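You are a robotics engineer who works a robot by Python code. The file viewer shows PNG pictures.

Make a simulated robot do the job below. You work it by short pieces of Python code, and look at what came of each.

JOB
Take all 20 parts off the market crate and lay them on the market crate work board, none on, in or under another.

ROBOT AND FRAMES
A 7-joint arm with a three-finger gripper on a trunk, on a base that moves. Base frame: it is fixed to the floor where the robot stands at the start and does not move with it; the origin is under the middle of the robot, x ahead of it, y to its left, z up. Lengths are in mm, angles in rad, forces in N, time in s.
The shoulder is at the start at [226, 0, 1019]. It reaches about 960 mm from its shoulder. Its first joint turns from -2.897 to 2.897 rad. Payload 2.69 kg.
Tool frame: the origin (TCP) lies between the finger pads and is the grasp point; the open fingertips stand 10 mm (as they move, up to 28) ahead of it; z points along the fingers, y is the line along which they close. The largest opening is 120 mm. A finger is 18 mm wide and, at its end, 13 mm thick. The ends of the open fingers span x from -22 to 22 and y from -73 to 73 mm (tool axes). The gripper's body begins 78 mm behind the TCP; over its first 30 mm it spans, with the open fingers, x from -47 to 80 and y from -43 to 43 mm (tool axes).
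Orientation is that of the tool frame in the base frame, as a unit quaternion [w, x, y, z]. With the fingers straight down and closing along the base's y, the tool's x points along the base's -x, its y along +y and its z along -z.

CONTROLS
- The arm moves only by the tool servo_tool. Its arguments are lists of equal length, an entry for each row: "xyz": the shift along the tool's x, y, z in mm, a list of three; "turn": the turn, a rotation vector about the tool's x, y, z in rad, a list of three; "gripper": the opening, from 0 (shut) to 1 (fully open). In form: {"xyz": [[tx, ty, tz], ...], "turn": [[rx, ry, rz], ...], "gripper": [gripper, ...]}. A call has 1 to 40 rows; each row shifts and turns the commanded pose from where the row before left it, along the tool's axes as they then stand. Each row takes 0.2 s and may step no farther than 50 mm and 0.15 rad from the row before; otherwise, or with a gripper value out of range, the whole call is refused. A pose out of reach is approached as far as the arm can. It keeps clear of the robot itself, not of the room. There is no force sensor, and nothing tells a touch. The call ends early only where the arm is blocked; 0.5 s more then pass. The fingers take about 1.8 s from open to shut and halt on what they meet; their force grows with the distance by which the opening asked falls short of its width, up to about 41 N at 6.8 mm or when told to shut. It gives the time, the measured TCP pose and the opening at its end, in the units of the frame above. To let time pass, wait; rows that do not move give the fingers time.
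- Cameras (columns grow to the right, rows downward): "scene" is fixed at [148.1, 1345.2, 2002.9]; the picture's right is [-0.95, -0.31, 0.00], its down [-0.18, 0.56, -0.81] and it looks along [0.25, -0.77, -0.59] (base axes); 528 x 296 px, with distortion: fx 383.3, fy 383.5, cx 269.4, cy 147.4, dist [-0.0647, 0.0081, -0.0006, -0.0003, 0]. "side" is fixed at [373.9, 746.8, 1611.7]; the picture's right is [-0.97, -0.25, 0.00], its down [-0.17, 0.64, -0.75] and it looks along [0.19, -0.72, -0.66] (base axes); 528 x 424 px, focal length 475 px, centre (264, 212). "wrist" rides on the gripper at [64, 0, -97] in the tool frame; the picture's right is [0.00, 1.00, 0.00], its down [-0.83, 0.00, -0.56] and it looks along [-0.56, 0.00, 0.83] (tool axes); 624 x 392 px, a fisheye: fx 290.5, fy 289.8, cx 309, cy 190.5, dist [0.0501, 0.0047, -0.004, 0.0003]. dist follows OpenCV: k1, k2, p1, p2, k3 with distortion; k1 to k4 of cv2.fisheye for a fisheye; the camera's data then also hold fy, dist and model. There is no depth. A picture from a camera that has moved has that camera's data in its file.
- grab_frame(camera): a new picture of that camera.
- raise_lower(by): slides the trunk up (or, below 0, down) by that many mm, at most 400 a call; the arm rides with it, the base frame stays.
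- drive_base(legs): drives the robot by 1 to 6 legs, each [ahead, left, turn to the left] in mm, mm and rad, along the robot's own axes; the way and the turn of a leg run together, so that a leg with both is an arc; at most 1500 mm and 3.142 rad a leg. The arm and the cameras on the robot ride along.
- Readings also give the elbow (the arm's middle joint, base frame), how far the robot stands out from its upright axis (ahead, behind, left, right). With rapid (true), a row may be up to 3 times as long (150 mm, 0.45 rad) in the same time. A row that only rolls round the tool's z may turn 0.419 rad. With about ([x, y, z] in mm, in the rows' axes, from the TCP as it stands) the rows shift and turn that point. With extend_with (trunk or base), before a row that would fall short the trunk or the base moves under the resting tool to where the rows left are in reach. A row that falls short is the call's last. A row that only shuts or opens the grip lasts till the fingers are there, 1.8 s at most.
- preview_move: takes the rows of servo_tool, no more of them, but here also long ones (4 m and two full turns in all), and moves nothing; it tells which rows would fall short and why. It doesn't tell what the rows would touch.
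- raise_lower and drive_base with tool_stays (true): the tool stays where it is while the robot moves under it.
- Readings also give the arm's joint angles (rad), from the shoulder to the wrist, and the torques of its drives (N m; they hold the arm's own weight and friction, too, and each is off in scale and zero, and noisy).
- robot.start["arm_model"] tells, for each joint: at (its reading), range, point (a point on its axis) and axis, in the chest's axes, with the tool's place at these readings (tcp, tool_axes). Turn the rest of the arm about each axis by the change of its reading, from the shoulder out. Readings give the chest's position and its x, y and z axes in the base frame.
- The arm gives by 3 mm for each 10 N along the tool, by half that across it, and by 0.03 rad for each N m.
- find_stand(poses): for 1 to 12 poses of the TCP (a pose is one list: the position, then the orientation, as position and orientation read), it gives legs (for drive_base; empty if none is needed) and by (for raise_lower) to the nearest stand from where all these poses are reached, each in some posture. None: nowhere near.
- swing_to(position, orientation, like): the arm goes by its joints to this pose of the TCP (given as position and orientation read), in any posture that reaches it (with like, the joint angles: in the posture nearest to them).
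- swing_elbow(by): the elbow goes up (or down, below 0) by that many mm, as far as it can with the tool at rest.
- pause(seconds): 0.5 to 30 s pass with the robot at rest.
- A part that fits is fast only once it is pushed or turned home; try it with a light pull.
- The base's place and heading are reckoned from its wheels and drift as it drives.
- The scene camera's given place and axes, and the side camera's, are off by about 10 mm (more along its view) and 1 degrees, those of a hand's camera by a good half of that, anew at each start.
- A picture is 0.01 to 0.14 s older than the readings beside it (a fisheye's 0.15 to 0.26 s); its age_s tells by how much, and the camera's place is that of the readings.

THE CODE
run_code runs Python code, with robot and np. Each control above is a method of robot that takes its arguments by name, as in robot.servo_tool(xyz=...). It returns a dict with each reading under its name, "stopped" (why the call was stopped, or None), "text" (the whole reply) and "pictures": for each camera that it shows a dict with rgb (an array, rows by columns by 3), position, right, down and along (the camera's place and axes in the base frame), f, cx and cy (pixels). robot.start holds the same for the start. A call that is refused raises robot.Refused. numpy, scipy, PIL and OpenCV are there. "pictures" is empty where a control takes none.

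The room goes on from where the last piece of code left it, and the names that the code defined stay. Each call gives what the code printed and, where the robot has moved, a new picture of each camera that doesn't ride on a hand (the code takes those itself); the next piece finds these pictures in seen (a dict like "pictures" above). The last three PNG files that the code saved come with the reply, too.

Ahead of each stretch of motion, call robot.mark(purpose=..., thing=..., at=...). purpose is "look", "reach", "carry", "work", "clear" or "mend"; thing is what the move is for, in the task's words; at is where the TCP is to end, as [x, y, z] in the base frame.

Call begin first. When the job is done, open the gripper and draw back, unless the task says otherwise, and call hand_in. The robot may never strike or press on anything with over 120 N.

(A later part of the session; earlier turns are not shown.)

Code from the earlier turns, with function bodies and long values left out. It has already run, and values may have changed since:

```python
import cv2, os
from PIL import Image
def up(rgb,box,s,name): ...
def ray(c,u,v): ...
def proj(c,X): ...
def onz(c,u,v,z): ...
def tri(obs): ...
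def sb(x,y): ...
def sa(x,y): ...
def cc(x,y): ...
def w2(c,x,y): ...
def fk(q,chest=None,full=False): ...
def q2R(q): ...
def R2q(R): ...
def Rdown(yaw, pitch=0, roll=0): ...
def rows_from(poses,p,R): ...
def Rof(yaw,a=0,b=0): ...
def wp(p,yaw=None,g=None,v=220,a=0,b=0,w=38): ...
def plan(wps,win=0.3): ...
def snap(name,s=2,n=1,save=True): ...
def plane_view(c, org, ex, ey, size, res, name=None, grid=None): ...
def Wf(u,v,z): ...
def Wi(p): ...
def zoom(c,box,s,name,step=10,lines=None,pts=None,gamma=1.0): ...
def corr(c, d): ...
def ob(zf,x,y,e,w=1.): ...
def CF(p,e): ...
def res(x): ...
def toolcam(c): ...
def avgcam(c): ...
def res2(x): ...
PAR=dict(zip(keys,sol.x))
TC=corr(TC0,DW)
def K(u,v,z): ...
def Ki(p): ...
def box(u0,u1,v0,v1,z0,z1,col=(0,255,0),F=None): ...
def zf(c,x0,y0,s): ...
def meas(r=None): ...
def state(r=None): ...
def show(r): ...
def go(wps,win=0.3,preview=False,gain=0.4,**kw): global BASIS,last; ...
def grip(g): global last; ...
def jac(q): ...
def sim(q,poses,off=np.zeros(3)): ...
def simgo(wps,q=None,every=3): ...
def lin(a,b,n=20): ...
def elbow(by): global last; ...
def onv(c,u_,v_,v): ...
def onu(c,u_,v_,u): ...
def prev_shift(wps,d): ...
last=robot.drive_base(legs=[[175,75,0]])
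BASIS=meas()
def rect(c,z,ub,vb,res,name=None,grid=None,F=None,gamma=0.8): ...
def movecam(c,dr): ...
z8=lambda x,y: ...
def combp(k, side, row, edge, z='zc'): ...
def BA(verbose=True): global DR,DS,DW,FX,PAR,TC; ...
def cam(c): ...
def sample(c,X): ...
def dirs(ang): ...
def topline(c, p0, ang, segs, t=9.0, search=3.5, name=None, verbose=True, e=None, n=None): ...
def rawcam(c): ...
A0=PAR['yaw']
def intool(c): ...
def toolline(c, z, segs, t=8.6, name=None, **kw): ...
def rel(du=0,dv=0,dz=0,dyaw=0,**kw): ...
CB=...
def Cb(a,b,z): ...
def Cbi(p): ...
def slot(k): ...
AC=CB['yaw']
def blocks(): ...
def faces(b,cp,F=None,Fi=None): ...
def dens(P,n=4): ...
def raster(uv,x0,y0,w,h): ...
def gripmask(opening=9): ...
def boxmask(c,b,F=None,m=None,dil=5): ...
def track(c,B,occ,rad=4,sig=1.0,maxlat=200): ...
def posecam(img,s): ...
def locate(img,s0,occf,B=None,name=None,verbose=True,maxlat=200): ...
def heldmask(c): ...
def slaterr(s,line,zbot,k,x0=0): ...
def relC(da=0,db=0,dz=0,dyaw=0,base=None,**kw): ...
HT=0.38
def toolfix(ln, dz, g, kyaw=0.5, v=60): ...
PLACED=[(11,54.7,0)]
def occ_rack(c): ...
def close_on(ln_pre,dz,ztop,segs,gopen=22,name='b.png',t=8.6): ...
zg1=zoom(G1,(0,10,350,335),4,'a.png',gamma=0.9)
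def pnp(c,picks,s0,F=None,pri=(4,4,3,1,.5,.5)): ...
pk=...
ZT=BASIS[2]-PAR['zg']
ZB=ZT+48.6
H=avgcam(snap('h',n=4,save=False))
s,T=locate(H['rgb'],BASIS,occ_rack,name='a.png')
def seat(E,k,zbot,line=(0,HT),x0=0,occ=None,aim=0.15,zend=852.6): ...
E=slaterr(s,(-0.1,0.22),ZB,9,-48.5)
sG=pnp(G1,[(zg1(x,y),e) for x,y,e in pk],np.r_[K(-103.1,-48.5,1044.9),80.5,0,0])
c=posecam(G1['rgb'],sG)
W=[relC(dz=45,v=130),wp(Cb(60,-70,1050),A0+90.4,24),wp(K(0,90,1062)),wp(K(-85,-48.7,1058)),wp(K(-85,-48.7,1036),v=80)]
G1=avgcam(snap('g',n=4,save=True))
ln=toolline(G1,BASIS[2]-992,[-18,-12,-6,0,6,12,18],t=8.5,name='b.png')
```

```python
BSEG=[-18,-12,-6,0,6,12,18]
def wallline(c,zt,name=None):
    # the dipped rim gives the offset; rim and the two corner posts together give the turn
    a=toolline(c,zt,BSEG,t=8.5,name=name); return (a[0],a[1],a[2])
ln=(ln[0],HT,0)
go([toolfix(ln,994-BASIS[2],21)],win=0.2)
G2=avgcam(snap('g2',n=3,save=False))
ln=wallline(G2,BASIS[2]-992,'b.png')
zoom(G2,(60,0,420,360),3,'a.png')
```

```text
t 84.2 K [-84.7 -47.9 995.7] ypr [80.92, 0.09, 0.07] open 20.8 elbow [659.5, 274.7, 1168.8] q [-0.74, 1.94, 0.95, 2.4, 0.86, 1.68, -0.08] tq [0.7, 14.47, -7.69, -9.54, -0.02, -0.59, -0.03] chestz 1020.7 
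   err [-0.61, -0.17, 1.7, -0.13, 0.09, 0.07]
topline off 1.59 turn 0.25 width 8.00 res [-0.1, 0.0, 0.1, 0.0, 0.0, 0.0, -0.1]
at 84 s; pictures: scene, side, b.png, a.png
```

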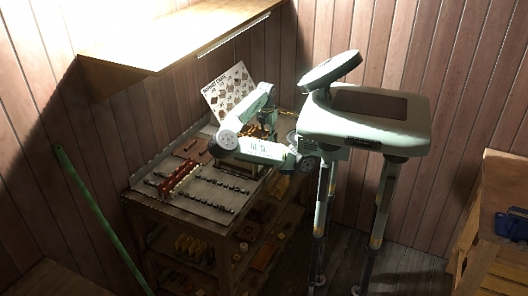

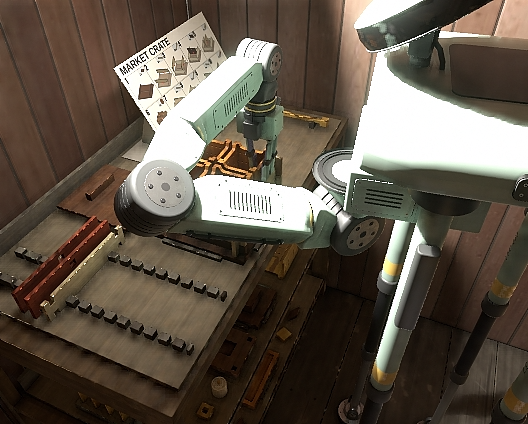

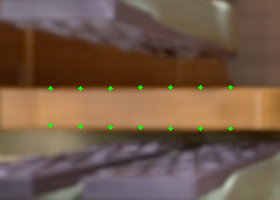

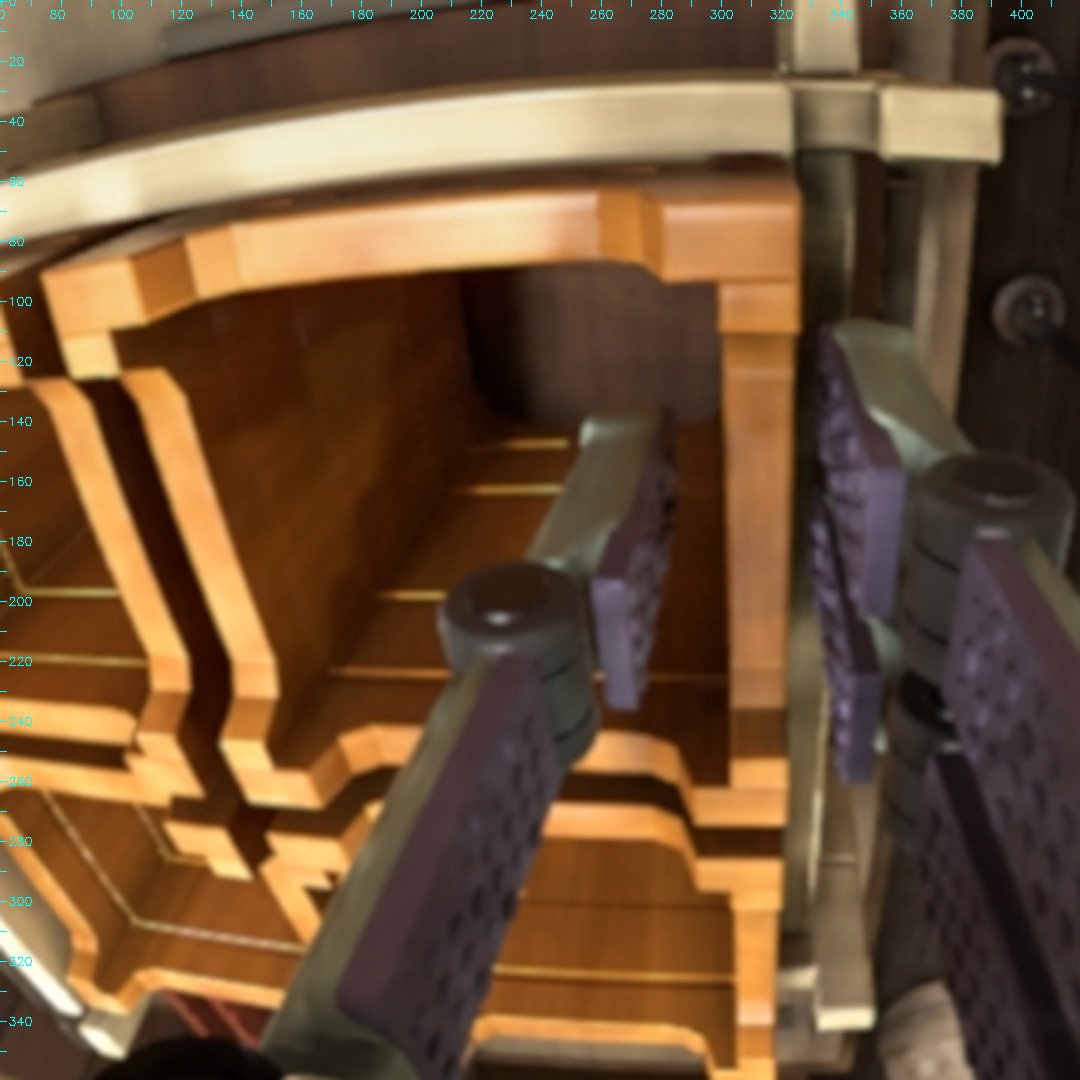

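```python
go([toolfix((1.3,HT,0),0,14)],win=0.1,gain=0)
G2b=avgcam(snap('g2',n=2,save=False)); wallline(G2b,BASIS[2]-992)
grip(0)
assert 6<last['opening']<11
G3=avgcam(snap('g3',n=3,save=False))
robot.mark(purpose='carry',thing='front right basket',at=K(35,-360,986).tolist())
go([rel(dz=15,v=25)],gain=0,win=0.2)
G4=avgcam(snap('g4',n=3,save=False))
def pair(a,b,x0,x1,name,s=2,y0=0,y1=380): Image.fromarray(cv2.resize(np.hstack([a['rgb'][y0:y1,x0:x1],b['rgb'][y0:y1,x0:x1]]),None,fx=s,fy=s,interpolation=cv2.INTER_CUBIC)).save(name)
pair(G3,G4,20,410,'a.png',1.8)
```

```text
t 84.7 K [-84.6 -48.5 994.8] ypr [80.92, 0.09, 0.07] open 13.6 elbow [659.5, 274.7, 1168.8] q [-0.74, 1.94, 0.95, 2.4, 0.86, 1.67, -0.09] tq [0.67, 15.09, -7.81, -9.64, -0.08, -0.56, -0.12] chestz 1020.7 
   err [1.03, -0.69, 0.12, -0.08, 0.09, 0.07]
topline off 1.41 turn 0.19 width 8.20 res [-0.1, -0.0, 0.1, 0.1, 0.0, -0.1, -0.0]
t 85.5 K [-84.1 -48.4 994.3] ypr [80.92, 0.09, 0.07] open 8.1 elbow [663.2, 275.7, 1171.5] q [-0.74, 1.94, 0.94, 2.4, 0.86, 1.67, -0.09] tq [0.08, 14.43, -8.51, -9.83, -0.05, -0.65, -0.05] chestz 1020.7 
t 86.8 K [ -84.7  -48.3 1009. ] ypr [80.92, 0.1, 0.24] open 8.1 elbow [658.5, 270.5, 1173.0] q [-0.74, 1.96, 0.91, 2.37, 0.83, 1.7, -0.08] tq [0.64, 15.08, -9.73, -10.13, 0.02, -0.55, -0.09] chestz 1020.7 
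   err [0.9, -0.51, -0.68, -0.08, 0.1, 0.24]
at 87 s; pictures: scene, side, a.png
```

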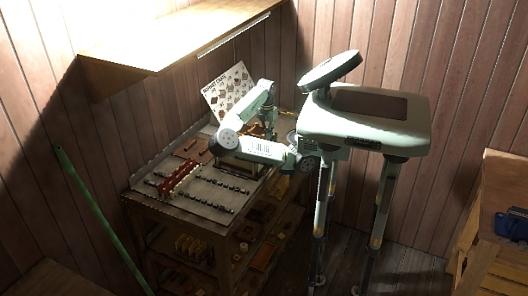

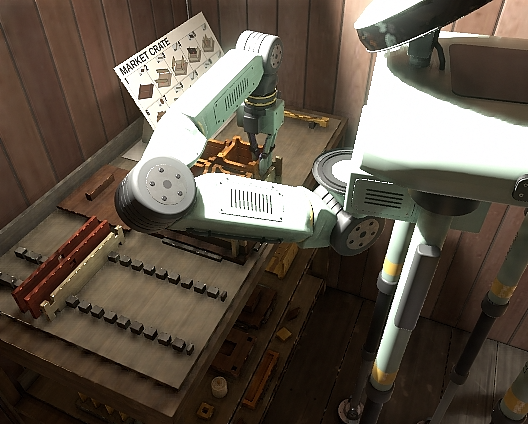

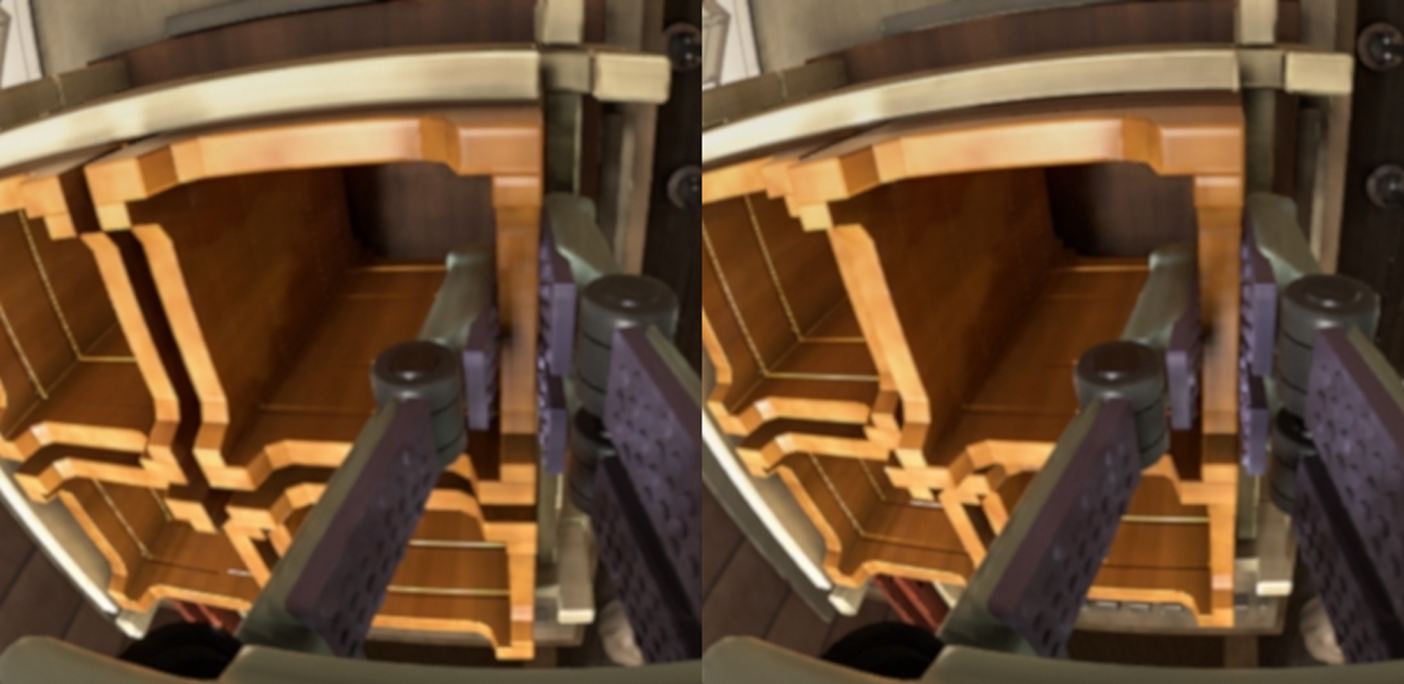

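```python
go([rel(dz=50,v=50)],gain=0,win=0.2)
G5=avgcam(snap('g5',n=3,save=False))
def cratelines(ztan=981.5,zgreen=957.3):
    p=PAR; L=[]
    for sg in (-1,1):
        L+=box(-p['L'],p['L'],sg*p['Vr']-4.5,sg*p['Vr']+4.5,ztan,ztan)[:4]
    L+=box(-p['Ug']-4.5,-p['Ug']+4.5,-p['Lg'],p['Lg'],zgreen,zgreen,col=(255,0,0))[:4]
    return L
def offcam(c,d):
    s_=BASIS.copy(); s_[:3]+=K(*d)-K(0,0,0); return posecam(c['rgb'],s_)
zoom(offcam(G5,(-3.5,0,0)),(20,0,420,380),3,'a.png',lines=cratelines())
```

```text
t 88.5 K [ -85.1  -48.1 1058.5] ypr [80.92, -0.16, 0.01] open 8.1 elbow [651.4, 265.3, 1193.2] q [-0.73, 2.01, 0.82, 2.26, 0.75, 1.78, -0.06] tq [0.48, 13.71, -8.34, -10.45, 0.1, -0.62, -0.11] chestz 1020.7 
   err [0.55, -0.26, -1.18, -0.08, -0.16, 0.01]
at 88 s; pictures: scene, side, a.png
```

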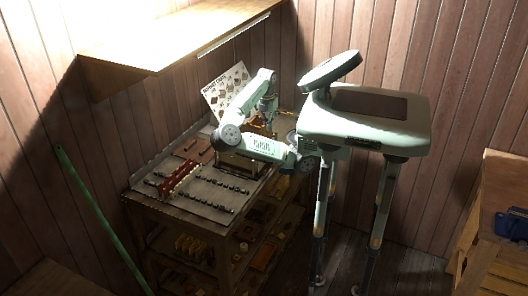

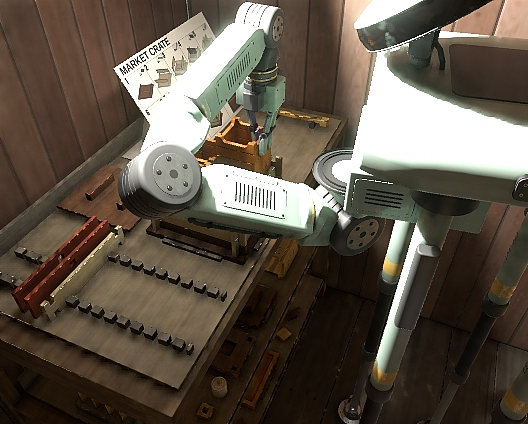

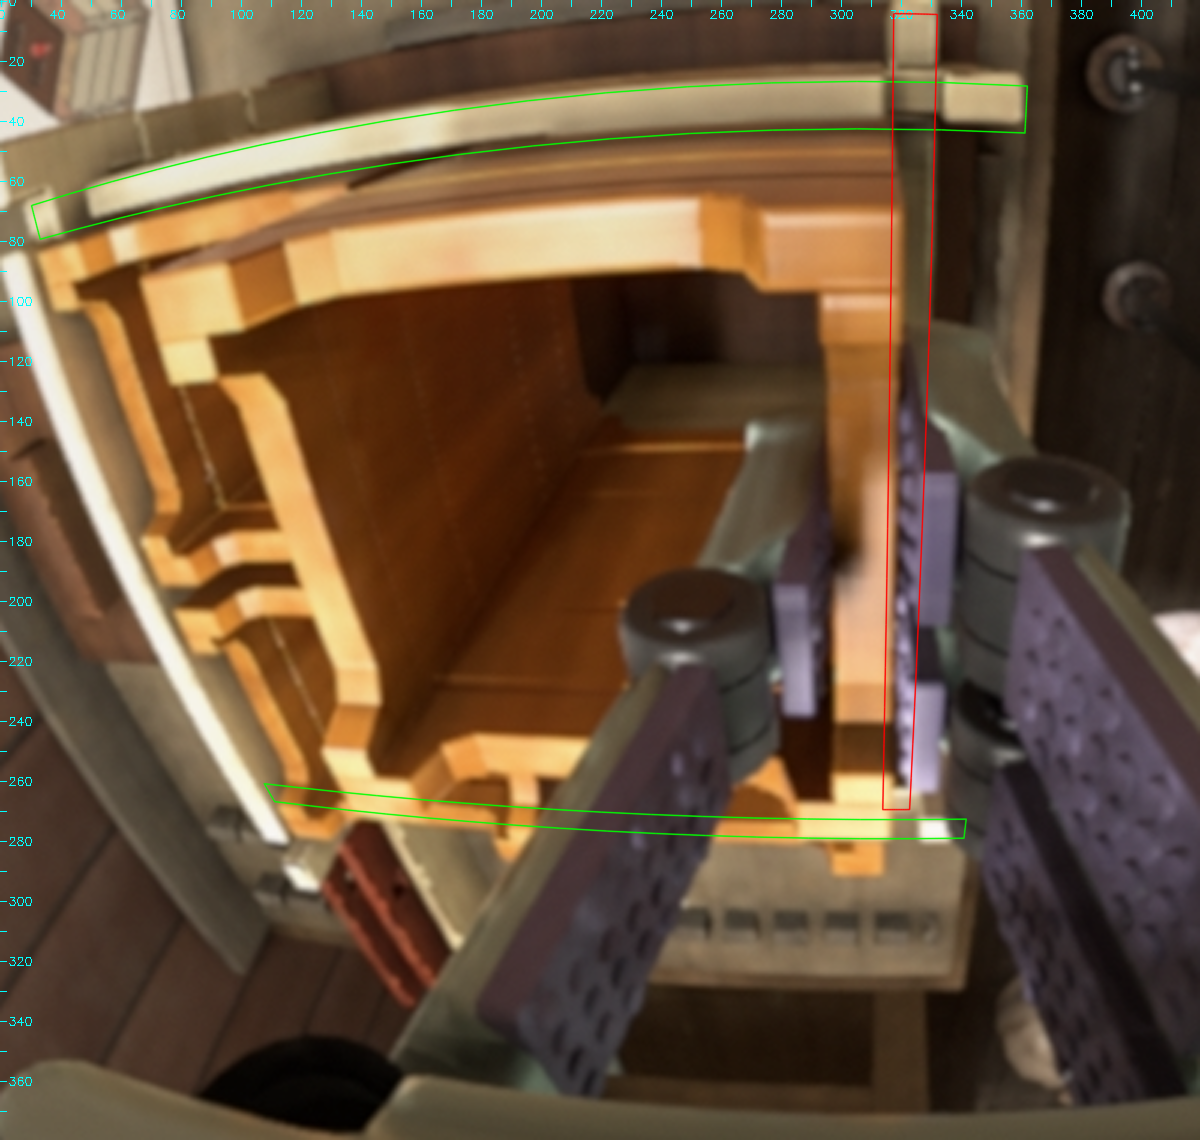

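```python
zg5=zf(G5,20,0,3)
o_,d=ray(TC,*zg5(560,737)[1:]); A_=o_+d*(2.5-o_[2])/d[2]; o_,d=ray(TC,*zg5(700,429)[1:]); print(A_,o_+d*(A_[0]-o_[0])/d[0])
W=[rel(dz=76,v=70)]
go(W,preview=True)
go(W,gain=0,win=0.2)
G6=avgcam(snap('g6',n=3,save=False))
zoom(offcam(G6,(-3.5,0,0)),(20,0,420,380),3,'a.png',lines=cratelines())
zs_=zoom(robot.grab_frame(camera='side')['pictures']['side'],(200,40,320,220),6,'b.png',gamma=0.8)
```

```text
[-35.4 -48.6   2.5] [-35.4 -45.6 121.5]
7 rows every row is in reach
t 90.2 K [ -86.5  -48.6 1135.3] ypr [80.92, -0.16, 0.01] open 8.1 elbow [644.0, 246.9, 1223.0] q [-0.71, 2.1, 0.72, 2.06, 0.66, 1.92, -0.04] tq [1.45, 13.95, -8.1, -11.47, -0.07, -0.53, 0.01] chestz 1020.7 
   err [-0.88, -0.8, -0.38, -0.08, -0.16, 0.01]
at 90 s; pictures: scene, side, a.png, b.png
```

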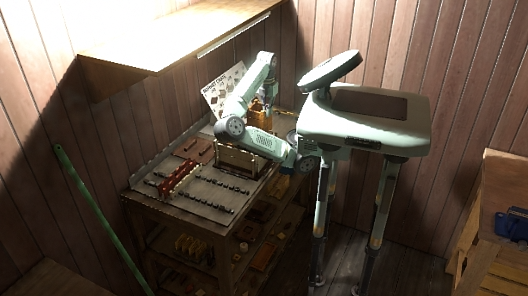

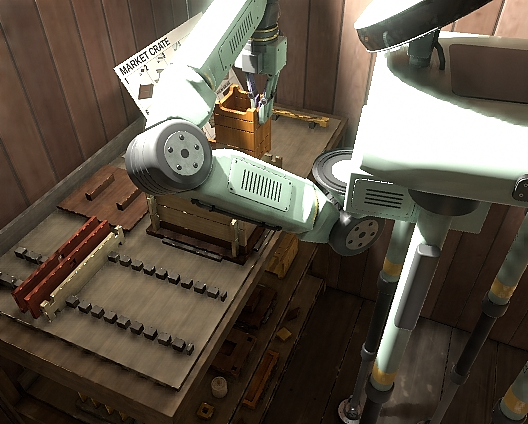

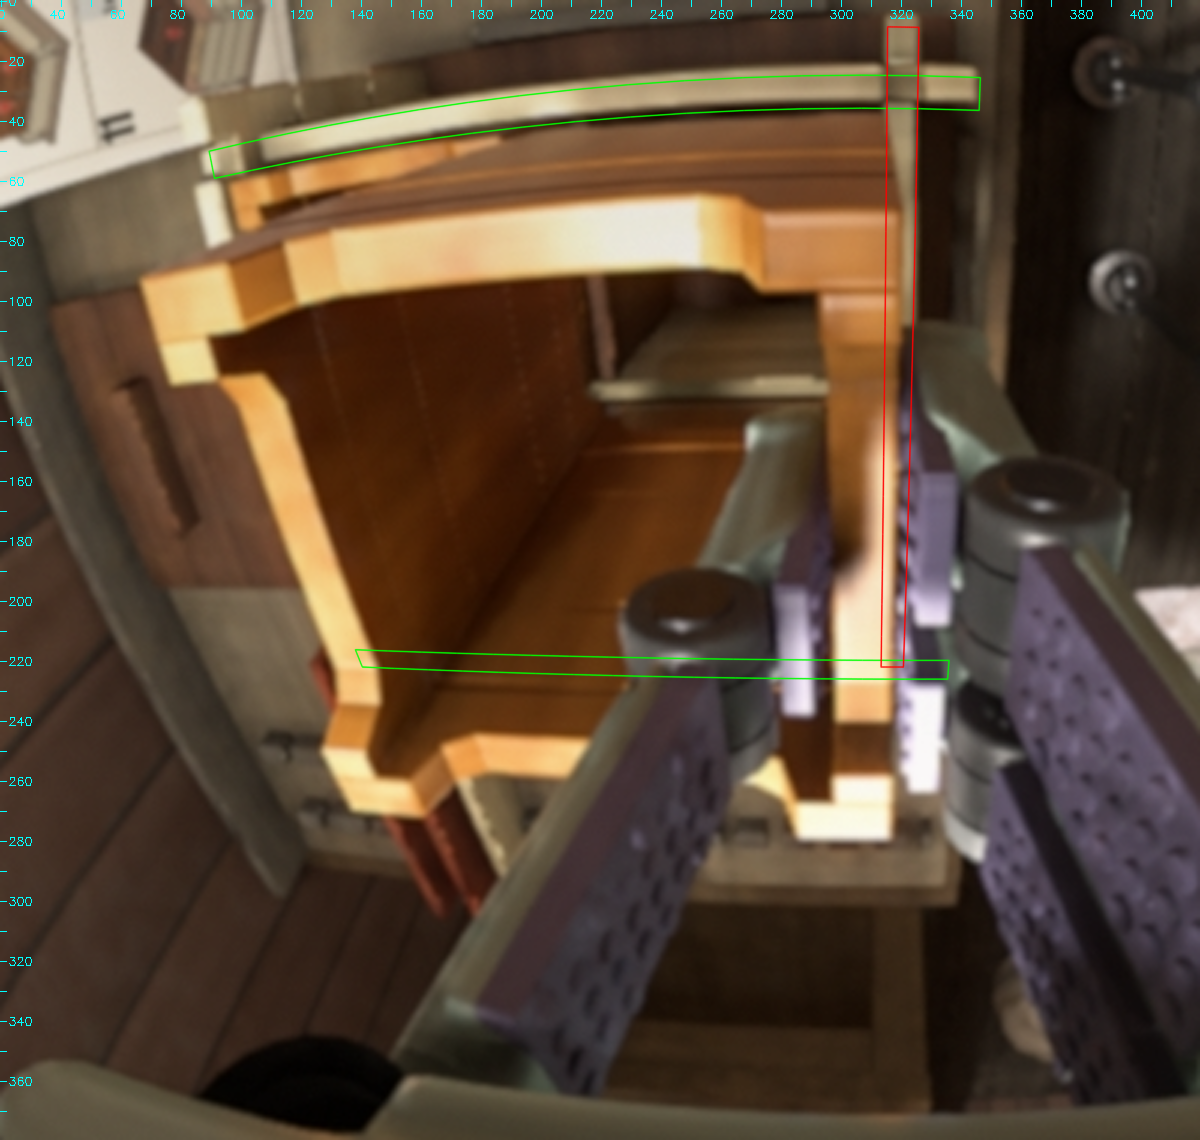

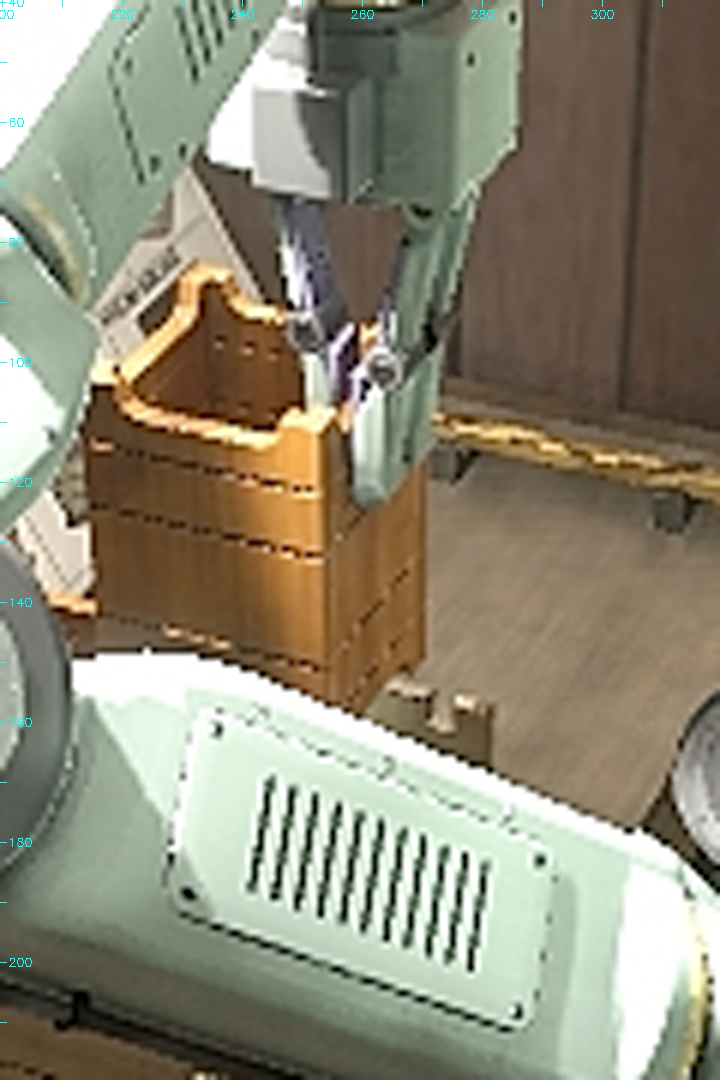

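```python
c=offcam(G6,(-3.5,0,0)); zg6=zf(G6,20,0,3)
print('divider along u',onv(c,*zg6(720,380)[1:],-3),onv(c,*zg6(720,398)[1:],3),'foot',onv(c,*zg6(740,307)[1:],-3))
print('divider along v',onu(c,*zg6(607,320)[1:],-3),onu(c,*zg6(592,320)[1:],3))
ZBB=134.5
W=[wp(K(-75,-200,1135),A0+90),wp(K(25,-345,1085)),wp(K(35,-360,1030),v=150),wp(K(35,-360,1000),v=110),wp(K(35,-360,851.5+ZBB),v=35)]
simgo(W); go(W,preview=True)
go(W[:3],win=0.4)
```

```text
divider along u [-38.7  -3.  951.7] [-38.5   3.  953.2] foot [-33.1  -3.  860.6]
divider along v [ -3.  -26.9 955.8] [  3.  -26.4 953.4]
[ -84.6  -61.8 1135.6] elbowK [ -94.1  271.4 1230.6] [-0.68, 2.12, 0.75, 2.05, 0.66, 1.89, -0.04] 0.0
[ -74.9 -183.2 1134.4] elbowK [ -29.8  150.3 1237.1] [-0.22, 2.16, 0.96, 1.85, 0.8, 1.88, -0.21] 0.0
[ -14.6 -287.6 1104.8] elbowK [  -9.7   55.3 1224.9] [0.09, 2.14, 1.25, 1.56, 0.98, 1.84, -0.1] 0.0
[  31.4 -354.6 1049.8] elbowK [   1.2   -6.1 1192.9] [0.29, 2.06, 1.43, 1.36, 1.11, 1.79, -0.0] 0.0
[  35.  -360.   994.2] elbowK [  13.7   -4.  1169.2] [0.28, 1.99, 1.49, 1.44, 1.16, 1.7, -0.03] 0.0
[  35. -360.  986.] elbowK [  15.5   -3.1 1165.7] [0.27, 1.98, 1.49, 1.46, 1.17, 1.69, -0.04] 0.0
15 rows every row is in reach
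t 93.0 K [  34.  -360.9 1029.5] ypr [80.92, -0.09, -0.07] open 8.1 elbow [698.5, -61.0, 1173.8] q [0.3, 2.0, 1.42, 1.38, 1.17, 1.79, -0.03] tq [0.27, 27.76, -13.0, -6.14, -0.09, -0.55, -0.11] chestz 1020.7 
   err [-0.99, -0.87, -0.5, 0.19, -0.09, -0.07]
at 93 s; pictures: scene, side
```

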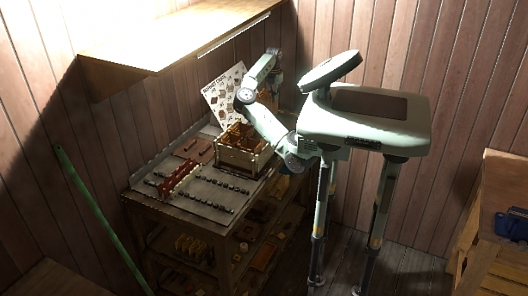

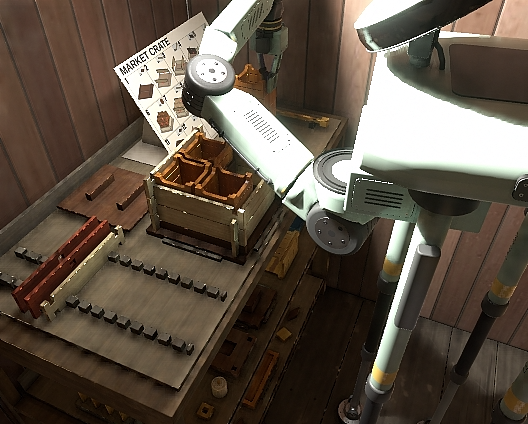

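```python
def setbasket(u,v,zb):
    go([wp(K(u,v,851.5+zb+12),v=110),wp(K(u,v,851.5+zb-0.3),v=35)],win=0.25,gain=0)
    a=avgcam(snap('p1',n=2,save=False))
    robot.mark(purpose='clear',thing='basket',at=(BASIS[:3]+[0,0,50]).tolist())
    grip(24)
    b=avgcam(snap('p2',n=2,save=False)); pair(a,b,40,400,'p.png',1.7)
setbasket(35,-360,ZBB)
robot.mark(purpose='reach',thing='back right basket',at=K(12,-48.7,994).tolist())
go([rel(dz=55,v=140),wp(K(25,-200,1062)),wp(K(12,-48.7,1060)),wp(K(12,-48.7,1036),v=80)],win=0.4)
G1=avgcam(snap('g',n=4,save=True))
ln=wallline(G1,BASIS[2]-992,'b.png')
```

```text
t 94.5 K [  35.7 -359.2  985.7] ypr [80.92, -0.09, -0.07] open 8.1 elbow [708.9, -50.2, 1154.7] q [0.28, 1.95, 1.46, 1.46, 1.21, 1.72, -0.05] tq [0.17, 27.47, -14.3, -5.78, 0.07, -0.66, -0.05] chestz 1020.8 
   err [0.65, 0.82, 0.0, 0.11, -0.09, -0.07]
t 95.2 K [  35.8 -359.   985.7] ypr [80.92, -0.09, -0.07] open 23.5 elbow [708.9, -50.2, 1154.7] q [0.28, 1.95, 1.46, 1.46, 1.21, 1.72, -0.05] tq [0.0, 27.62, -13.09, -5.66, -0.13, -0.53, -0.11] chestz 1020.8 
t 98.2 K [  12.6  -48.5 1034.6] ypr [80.92, -0.09, -0.07] open 23.5 elbow [687.7, 247.2, 1154.0] q [-0.64, 1.9, 1.02, 2.09, 1.0, 1.85, 0.1] tq [0.71, 18.43, -10.63, -7.89, -0.24, -0.63, -0.07] chestz 1020.8 
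   err [0.59, 0.16, -1.4, 0.11, -0.09, -0.07]
topline off 1.18 turn -0.32 width 8.30 res [-0.0, 0.0, 0.0, 0.0, 0.0, -0.1, 0.0]
at 98 s; pictures: scene, side, p.png, g.png, b.png
```

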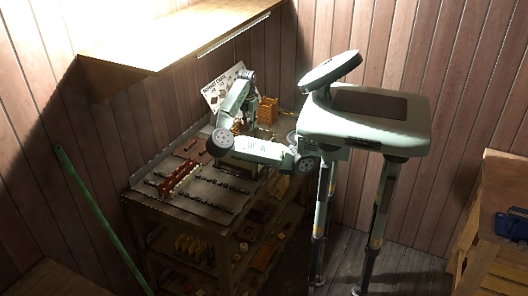

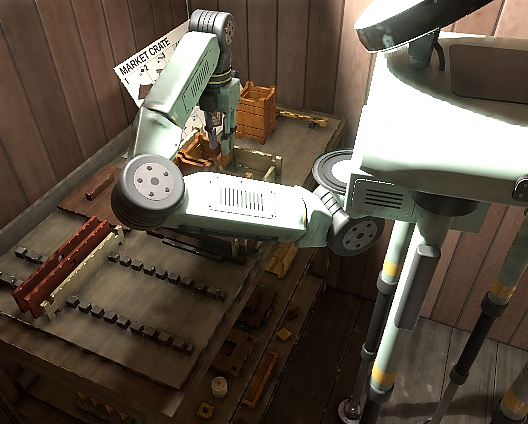

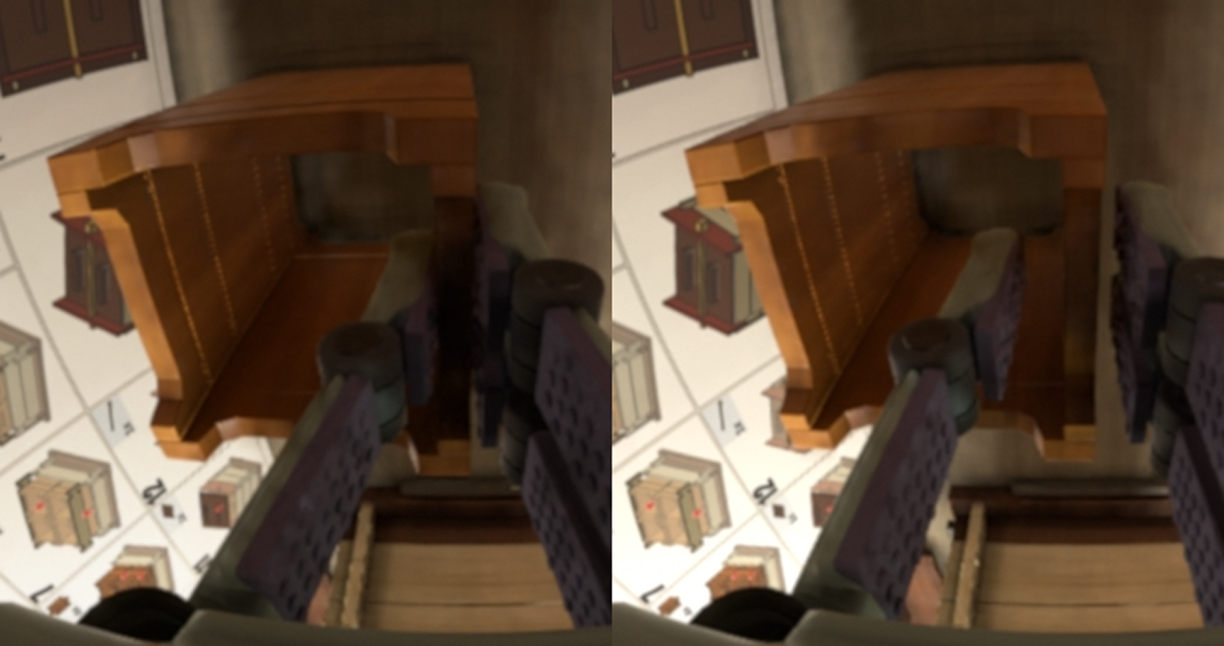

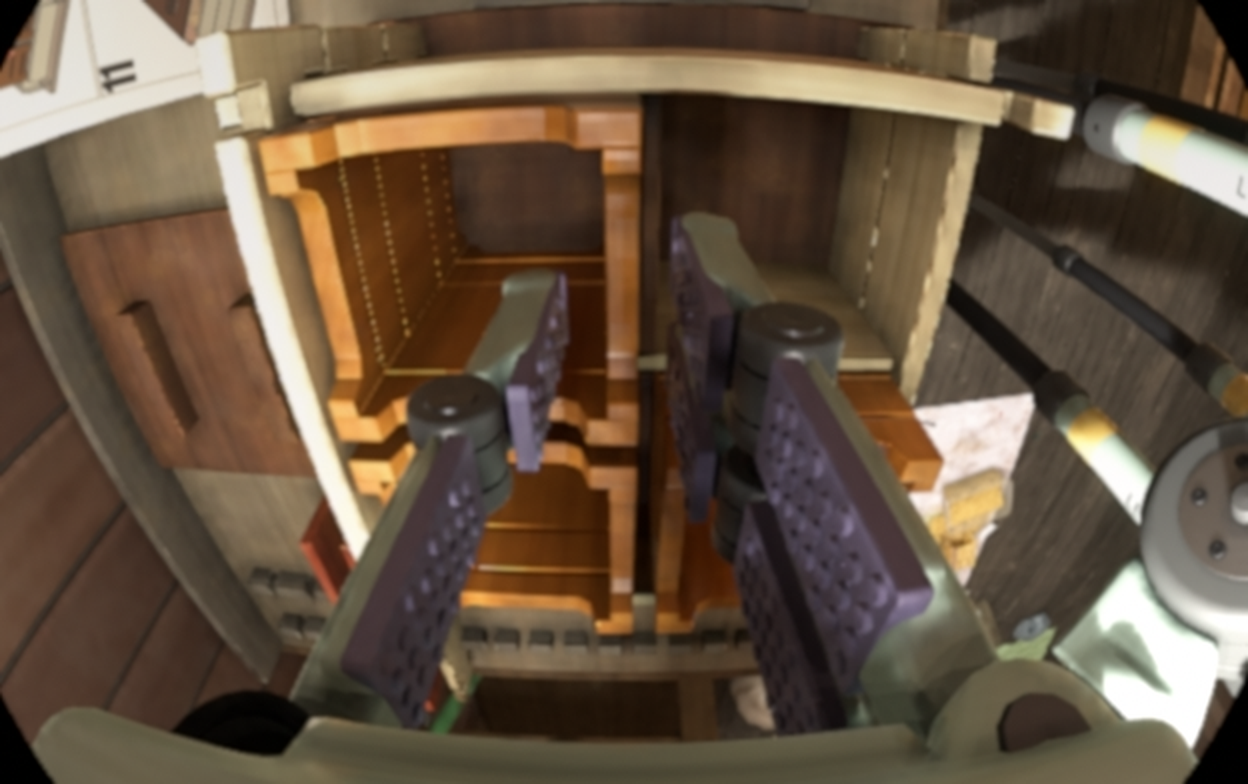

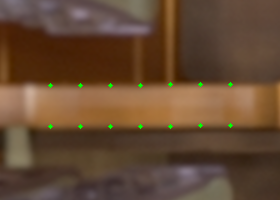

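```python
def pinch_basket(ln,name,dest):
    go([toolfix((ln[0],HT,0),994-BASIS[2],21)],win=0.2)
    c=avgcam(snap('g2',n=3,save=False)); l2=wallline(c,BASIS[2]-992)
    assert abs(l2[0])<3
    if abs(l2[0])>0.9: go([toolfix((l2[0]*1.2,HT,0),0,14)],win=0.1,gain=0)
    grip(0); assert 6<last['opening']<11
    robot.mark(purpose='carry',thing=name,at=dest.tolist())
    a=avgcam(snap('g3',n=2,save=False))
    go([rel(dz=12,v=25),rel(dz=35,v=45)],gain=0,win=0.2)
    b=avgcam(snap('g4',n=2,save=False))
    return a,b
a,b=pinch_basket(ln,'back right basket',K(35,-225,982))
L=cratelines()+box(PAR['Ug']-4.5,PAR['Ug']+4.5,-PAR['Lg'],PAR['Lg'],1005.5,1005.5,col=(255,0,0))[:4]
zoom(offcam(b,(-3,0,0)),(0,0,624,380),2,'a.png',lines=L)
```

```text
t 99.5 K [ 11.7 -47.5 994.3] ypr [81.08, -0.06, 0.25] open 21.7 elbow [689.6, 253.6, 1132.4] q [-0.65, 1.84, 1.08, 2.16, 1.06, 1.8, 0.09] tq [0.43, 18.9, -10.94, -7.4, -0.34, -0.61, -0.16] chestz 1020.8 
   err [0.65, 1.17, 0.3, 0.23, -0.06, 0.25]
topline off -0.19 turn -0.01 width 8.10 res [-0.0, -0.0, -0.0, 0.0, -0.0, 0.0, -0.1]
t 100.7 K [ 11.3 -47.5 994.3] ypr [81.08, -0.06, 0.25] open 7.6 elbow [689.5, 253.9, 1133.7] q [-0.65, 1.84, 1.08, 2.16, 1.06, 1.8, 0.08] tq [0.28, 18.29, -10.92, -7.96, -0.07, -0.6, -0.04] chestz 1020.8 
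t 102.4 K [  11.   -47.3 1029.2] ypr [80.51, 0.24, -0.1] open 7.6 elbow [685.1, 251.9, 1149.5] q [-0.64, 1.89, 1.02, 2.1, 1.0, 1.84, 0.1] tq [0.82, 17.81, -11.2, -7.98, 0.05, -0.68, -0.06] chestz 1020.8 
   err [-0.35, 0.89, 0.08, -0.43, 0.24, -0.1]
at 102 s; pictures: scene, side, a.png
```

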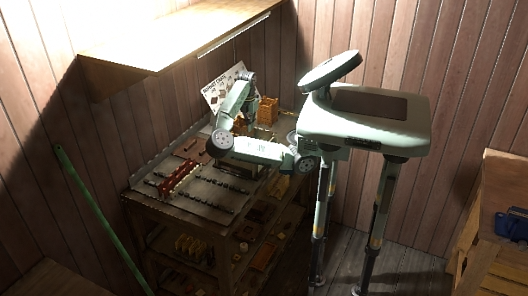

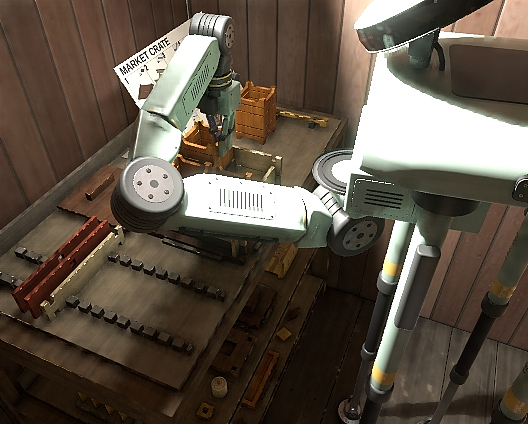

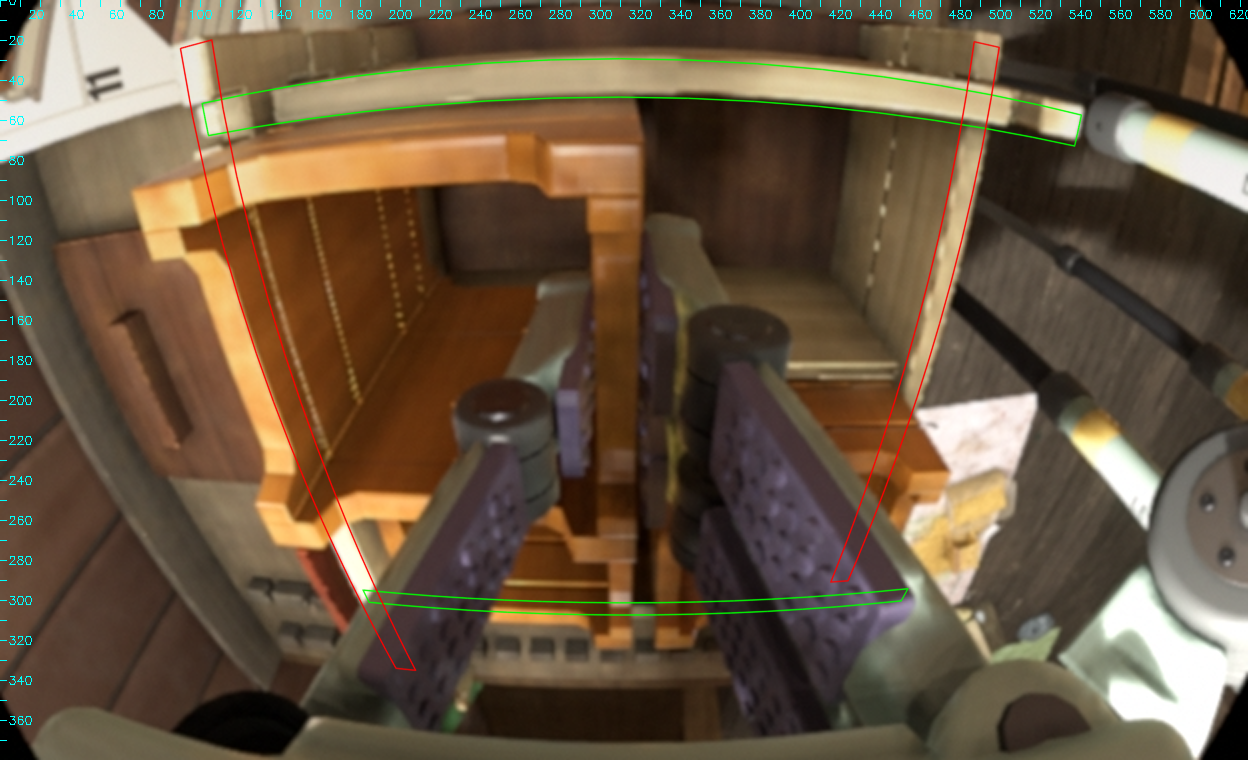

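```python
b=Ki(BASIS[:3]); ZBB=131
go([wp(K(b[0],b[1],1100),v=70),wp(K(b[0]-6,b[1],1130),v=90)],gain=0.2)
c=avgcam(snap('g6',n=2,save=False)); zoom(offcam(c,(-3,0,0)),(0,0,624,380),2,'a.png',lines=L)
```

```text
t 104.4 K [   6.2  -48.1 1132.4] ypr [80.51, 0.24, -0.1] open 7.6 elbow [672.5, 229.5, 1201.0] q [-0.61, 2.03, 0.88, 1.88, 0.86, 1.99, 0.14] tq [0.45, 18.68, -10.31, -8.86, -0.18, -0.58, -0.04] chestz 1020.8 
   err [0.91, 0.11, 2.4, -0.43, 0.24, -0.1]
at 104 s; pictures: scene, side, a.png
```

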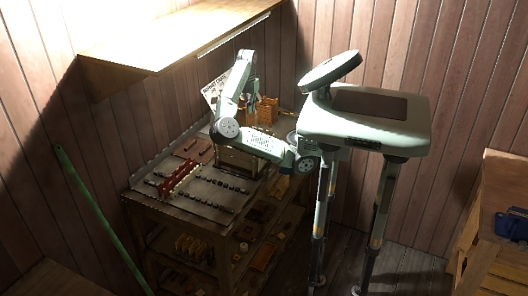

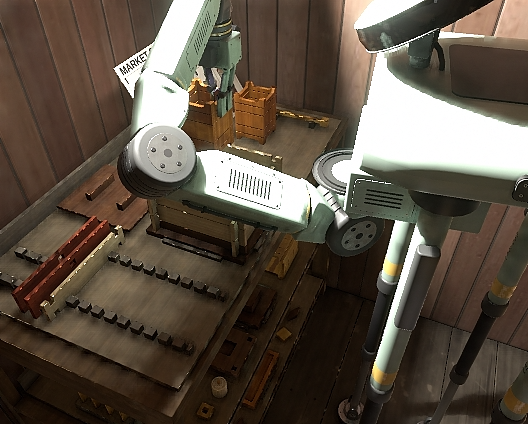

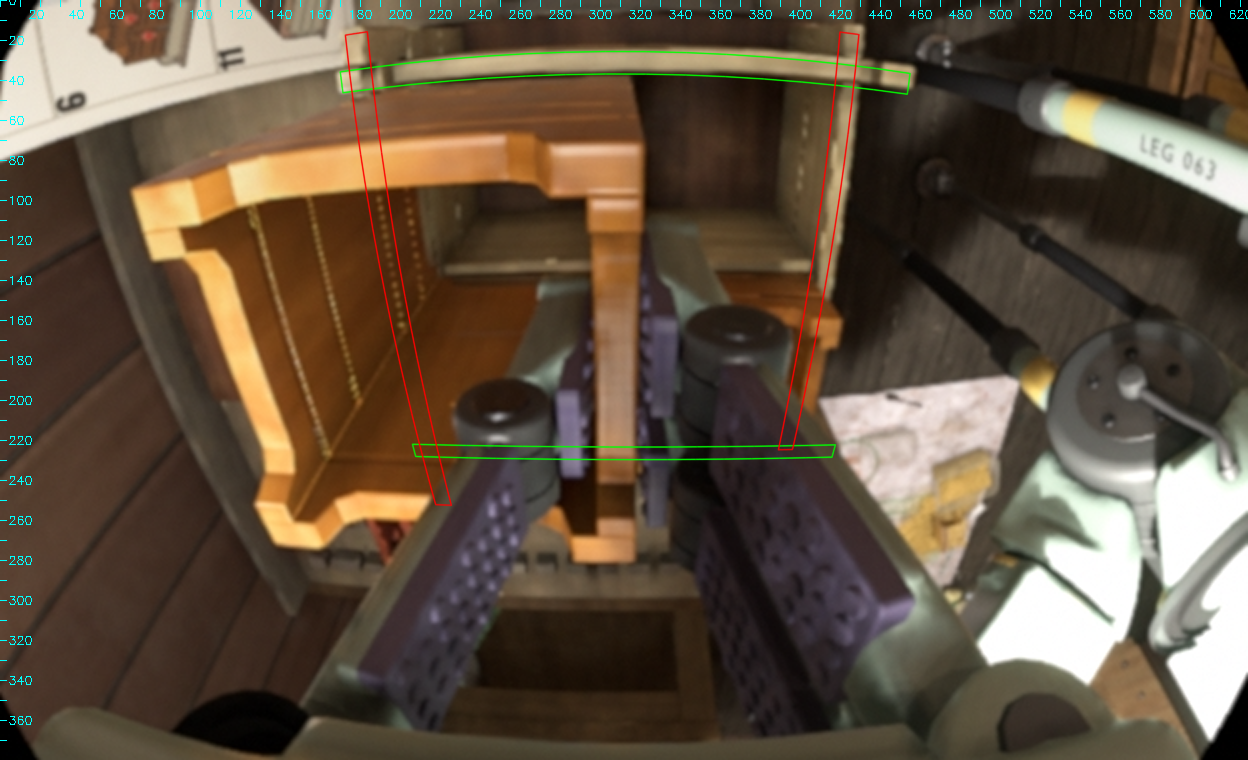

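```python
go([wp(K(3,-185,1130),A0+90),wp(K(33,-223,1105),v=170),wp(K(35,-225,1030),v=150)],win=0.4)
if last['elbow'][2]<1145: elbow(1170-last['elbow'][2])
setbasket(35,-225,ZBB)
robot.mark(purpose='reach',thing='front left basket',at=K(-85,48.7,994).tolist())
go([rel(dz=58,v=140),wp(K(-30,-90,1062)),wp(K(-85,48.7,1060)),wp(K(-85,48.7,1036),v=80)],win=0.4)
G1=avgcam(snap('g',n=4,save=True))
ln=wallline(G1,BASIS[2]-992,'b.png')
```

```text
t 106.8 K [  36.3 -225.  1029.8] ypr [80.51, 0.24, -0.1] open 7.6 elbow [721.4, 78.3, 1183.2] q [-0.12, 2.01, 1.27, 1.76, 1.08, 1.75, -0.01] tq [-0.24, 21.82, -13.28, -7.74, -0.07, -0.63, -0.1] chestz 1021.3 
   err [1.34, -0.02, -0.2, -0.22, 0.24, -0.1]
t 108.1 K [  35.4 -225.1  982.1] ypr [80.51, 0.24, -0.1] open 7.6 elbow [733.9, 81.4, 1160.4] q [-0.13, 1.96, 1.33, 1.84, 1.14, 1.68, -0.04] tq [-0.02, 22.02, -13.94, -6.6, -0.03, -0.6, -0.03] chestz 1021.3 
   err [0.44, -0.06, -0.1, -0.13, 0.24, -0.1]
t 108.9 K [  35.5 -225.   982.2] ypr [80.51, 0.24, -0.1] open 23.2 elbow [733.9, 81.4, 1160.4] q [-0.13, 1.95, 1.33, 1.84, 1.14, 1.68, -0.04] tq [0.29, 22.17, -12.5, -6.48, -0.14, -0.61, -0.02] chestz 1021.3 
t 111.9 K [ -84.8   48.8 1035.9] ypr [80.51, -0.09, -0.07] open 23.2 elbow [590.0, 352.2, 1145.4] q [-1.05, 1.85, 0.77, 2.37, 0.77, 1.86, 0.18] tq [0.21, 16.23, -8.07, -10.09, -0.2, -0.61, -0.15] chestz 1021.7 
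   err [0.23, 0.15, -0.1, -0.13, -0.09, -0.07]
topline off 1.13 turn -0.53 width 8.30 res [-0.0, 0.0, 0.0, 0.1, -0.0, -0.0, -0.0]
at 112 s; pictures: scene, side, p.png, g.png, b.png
```

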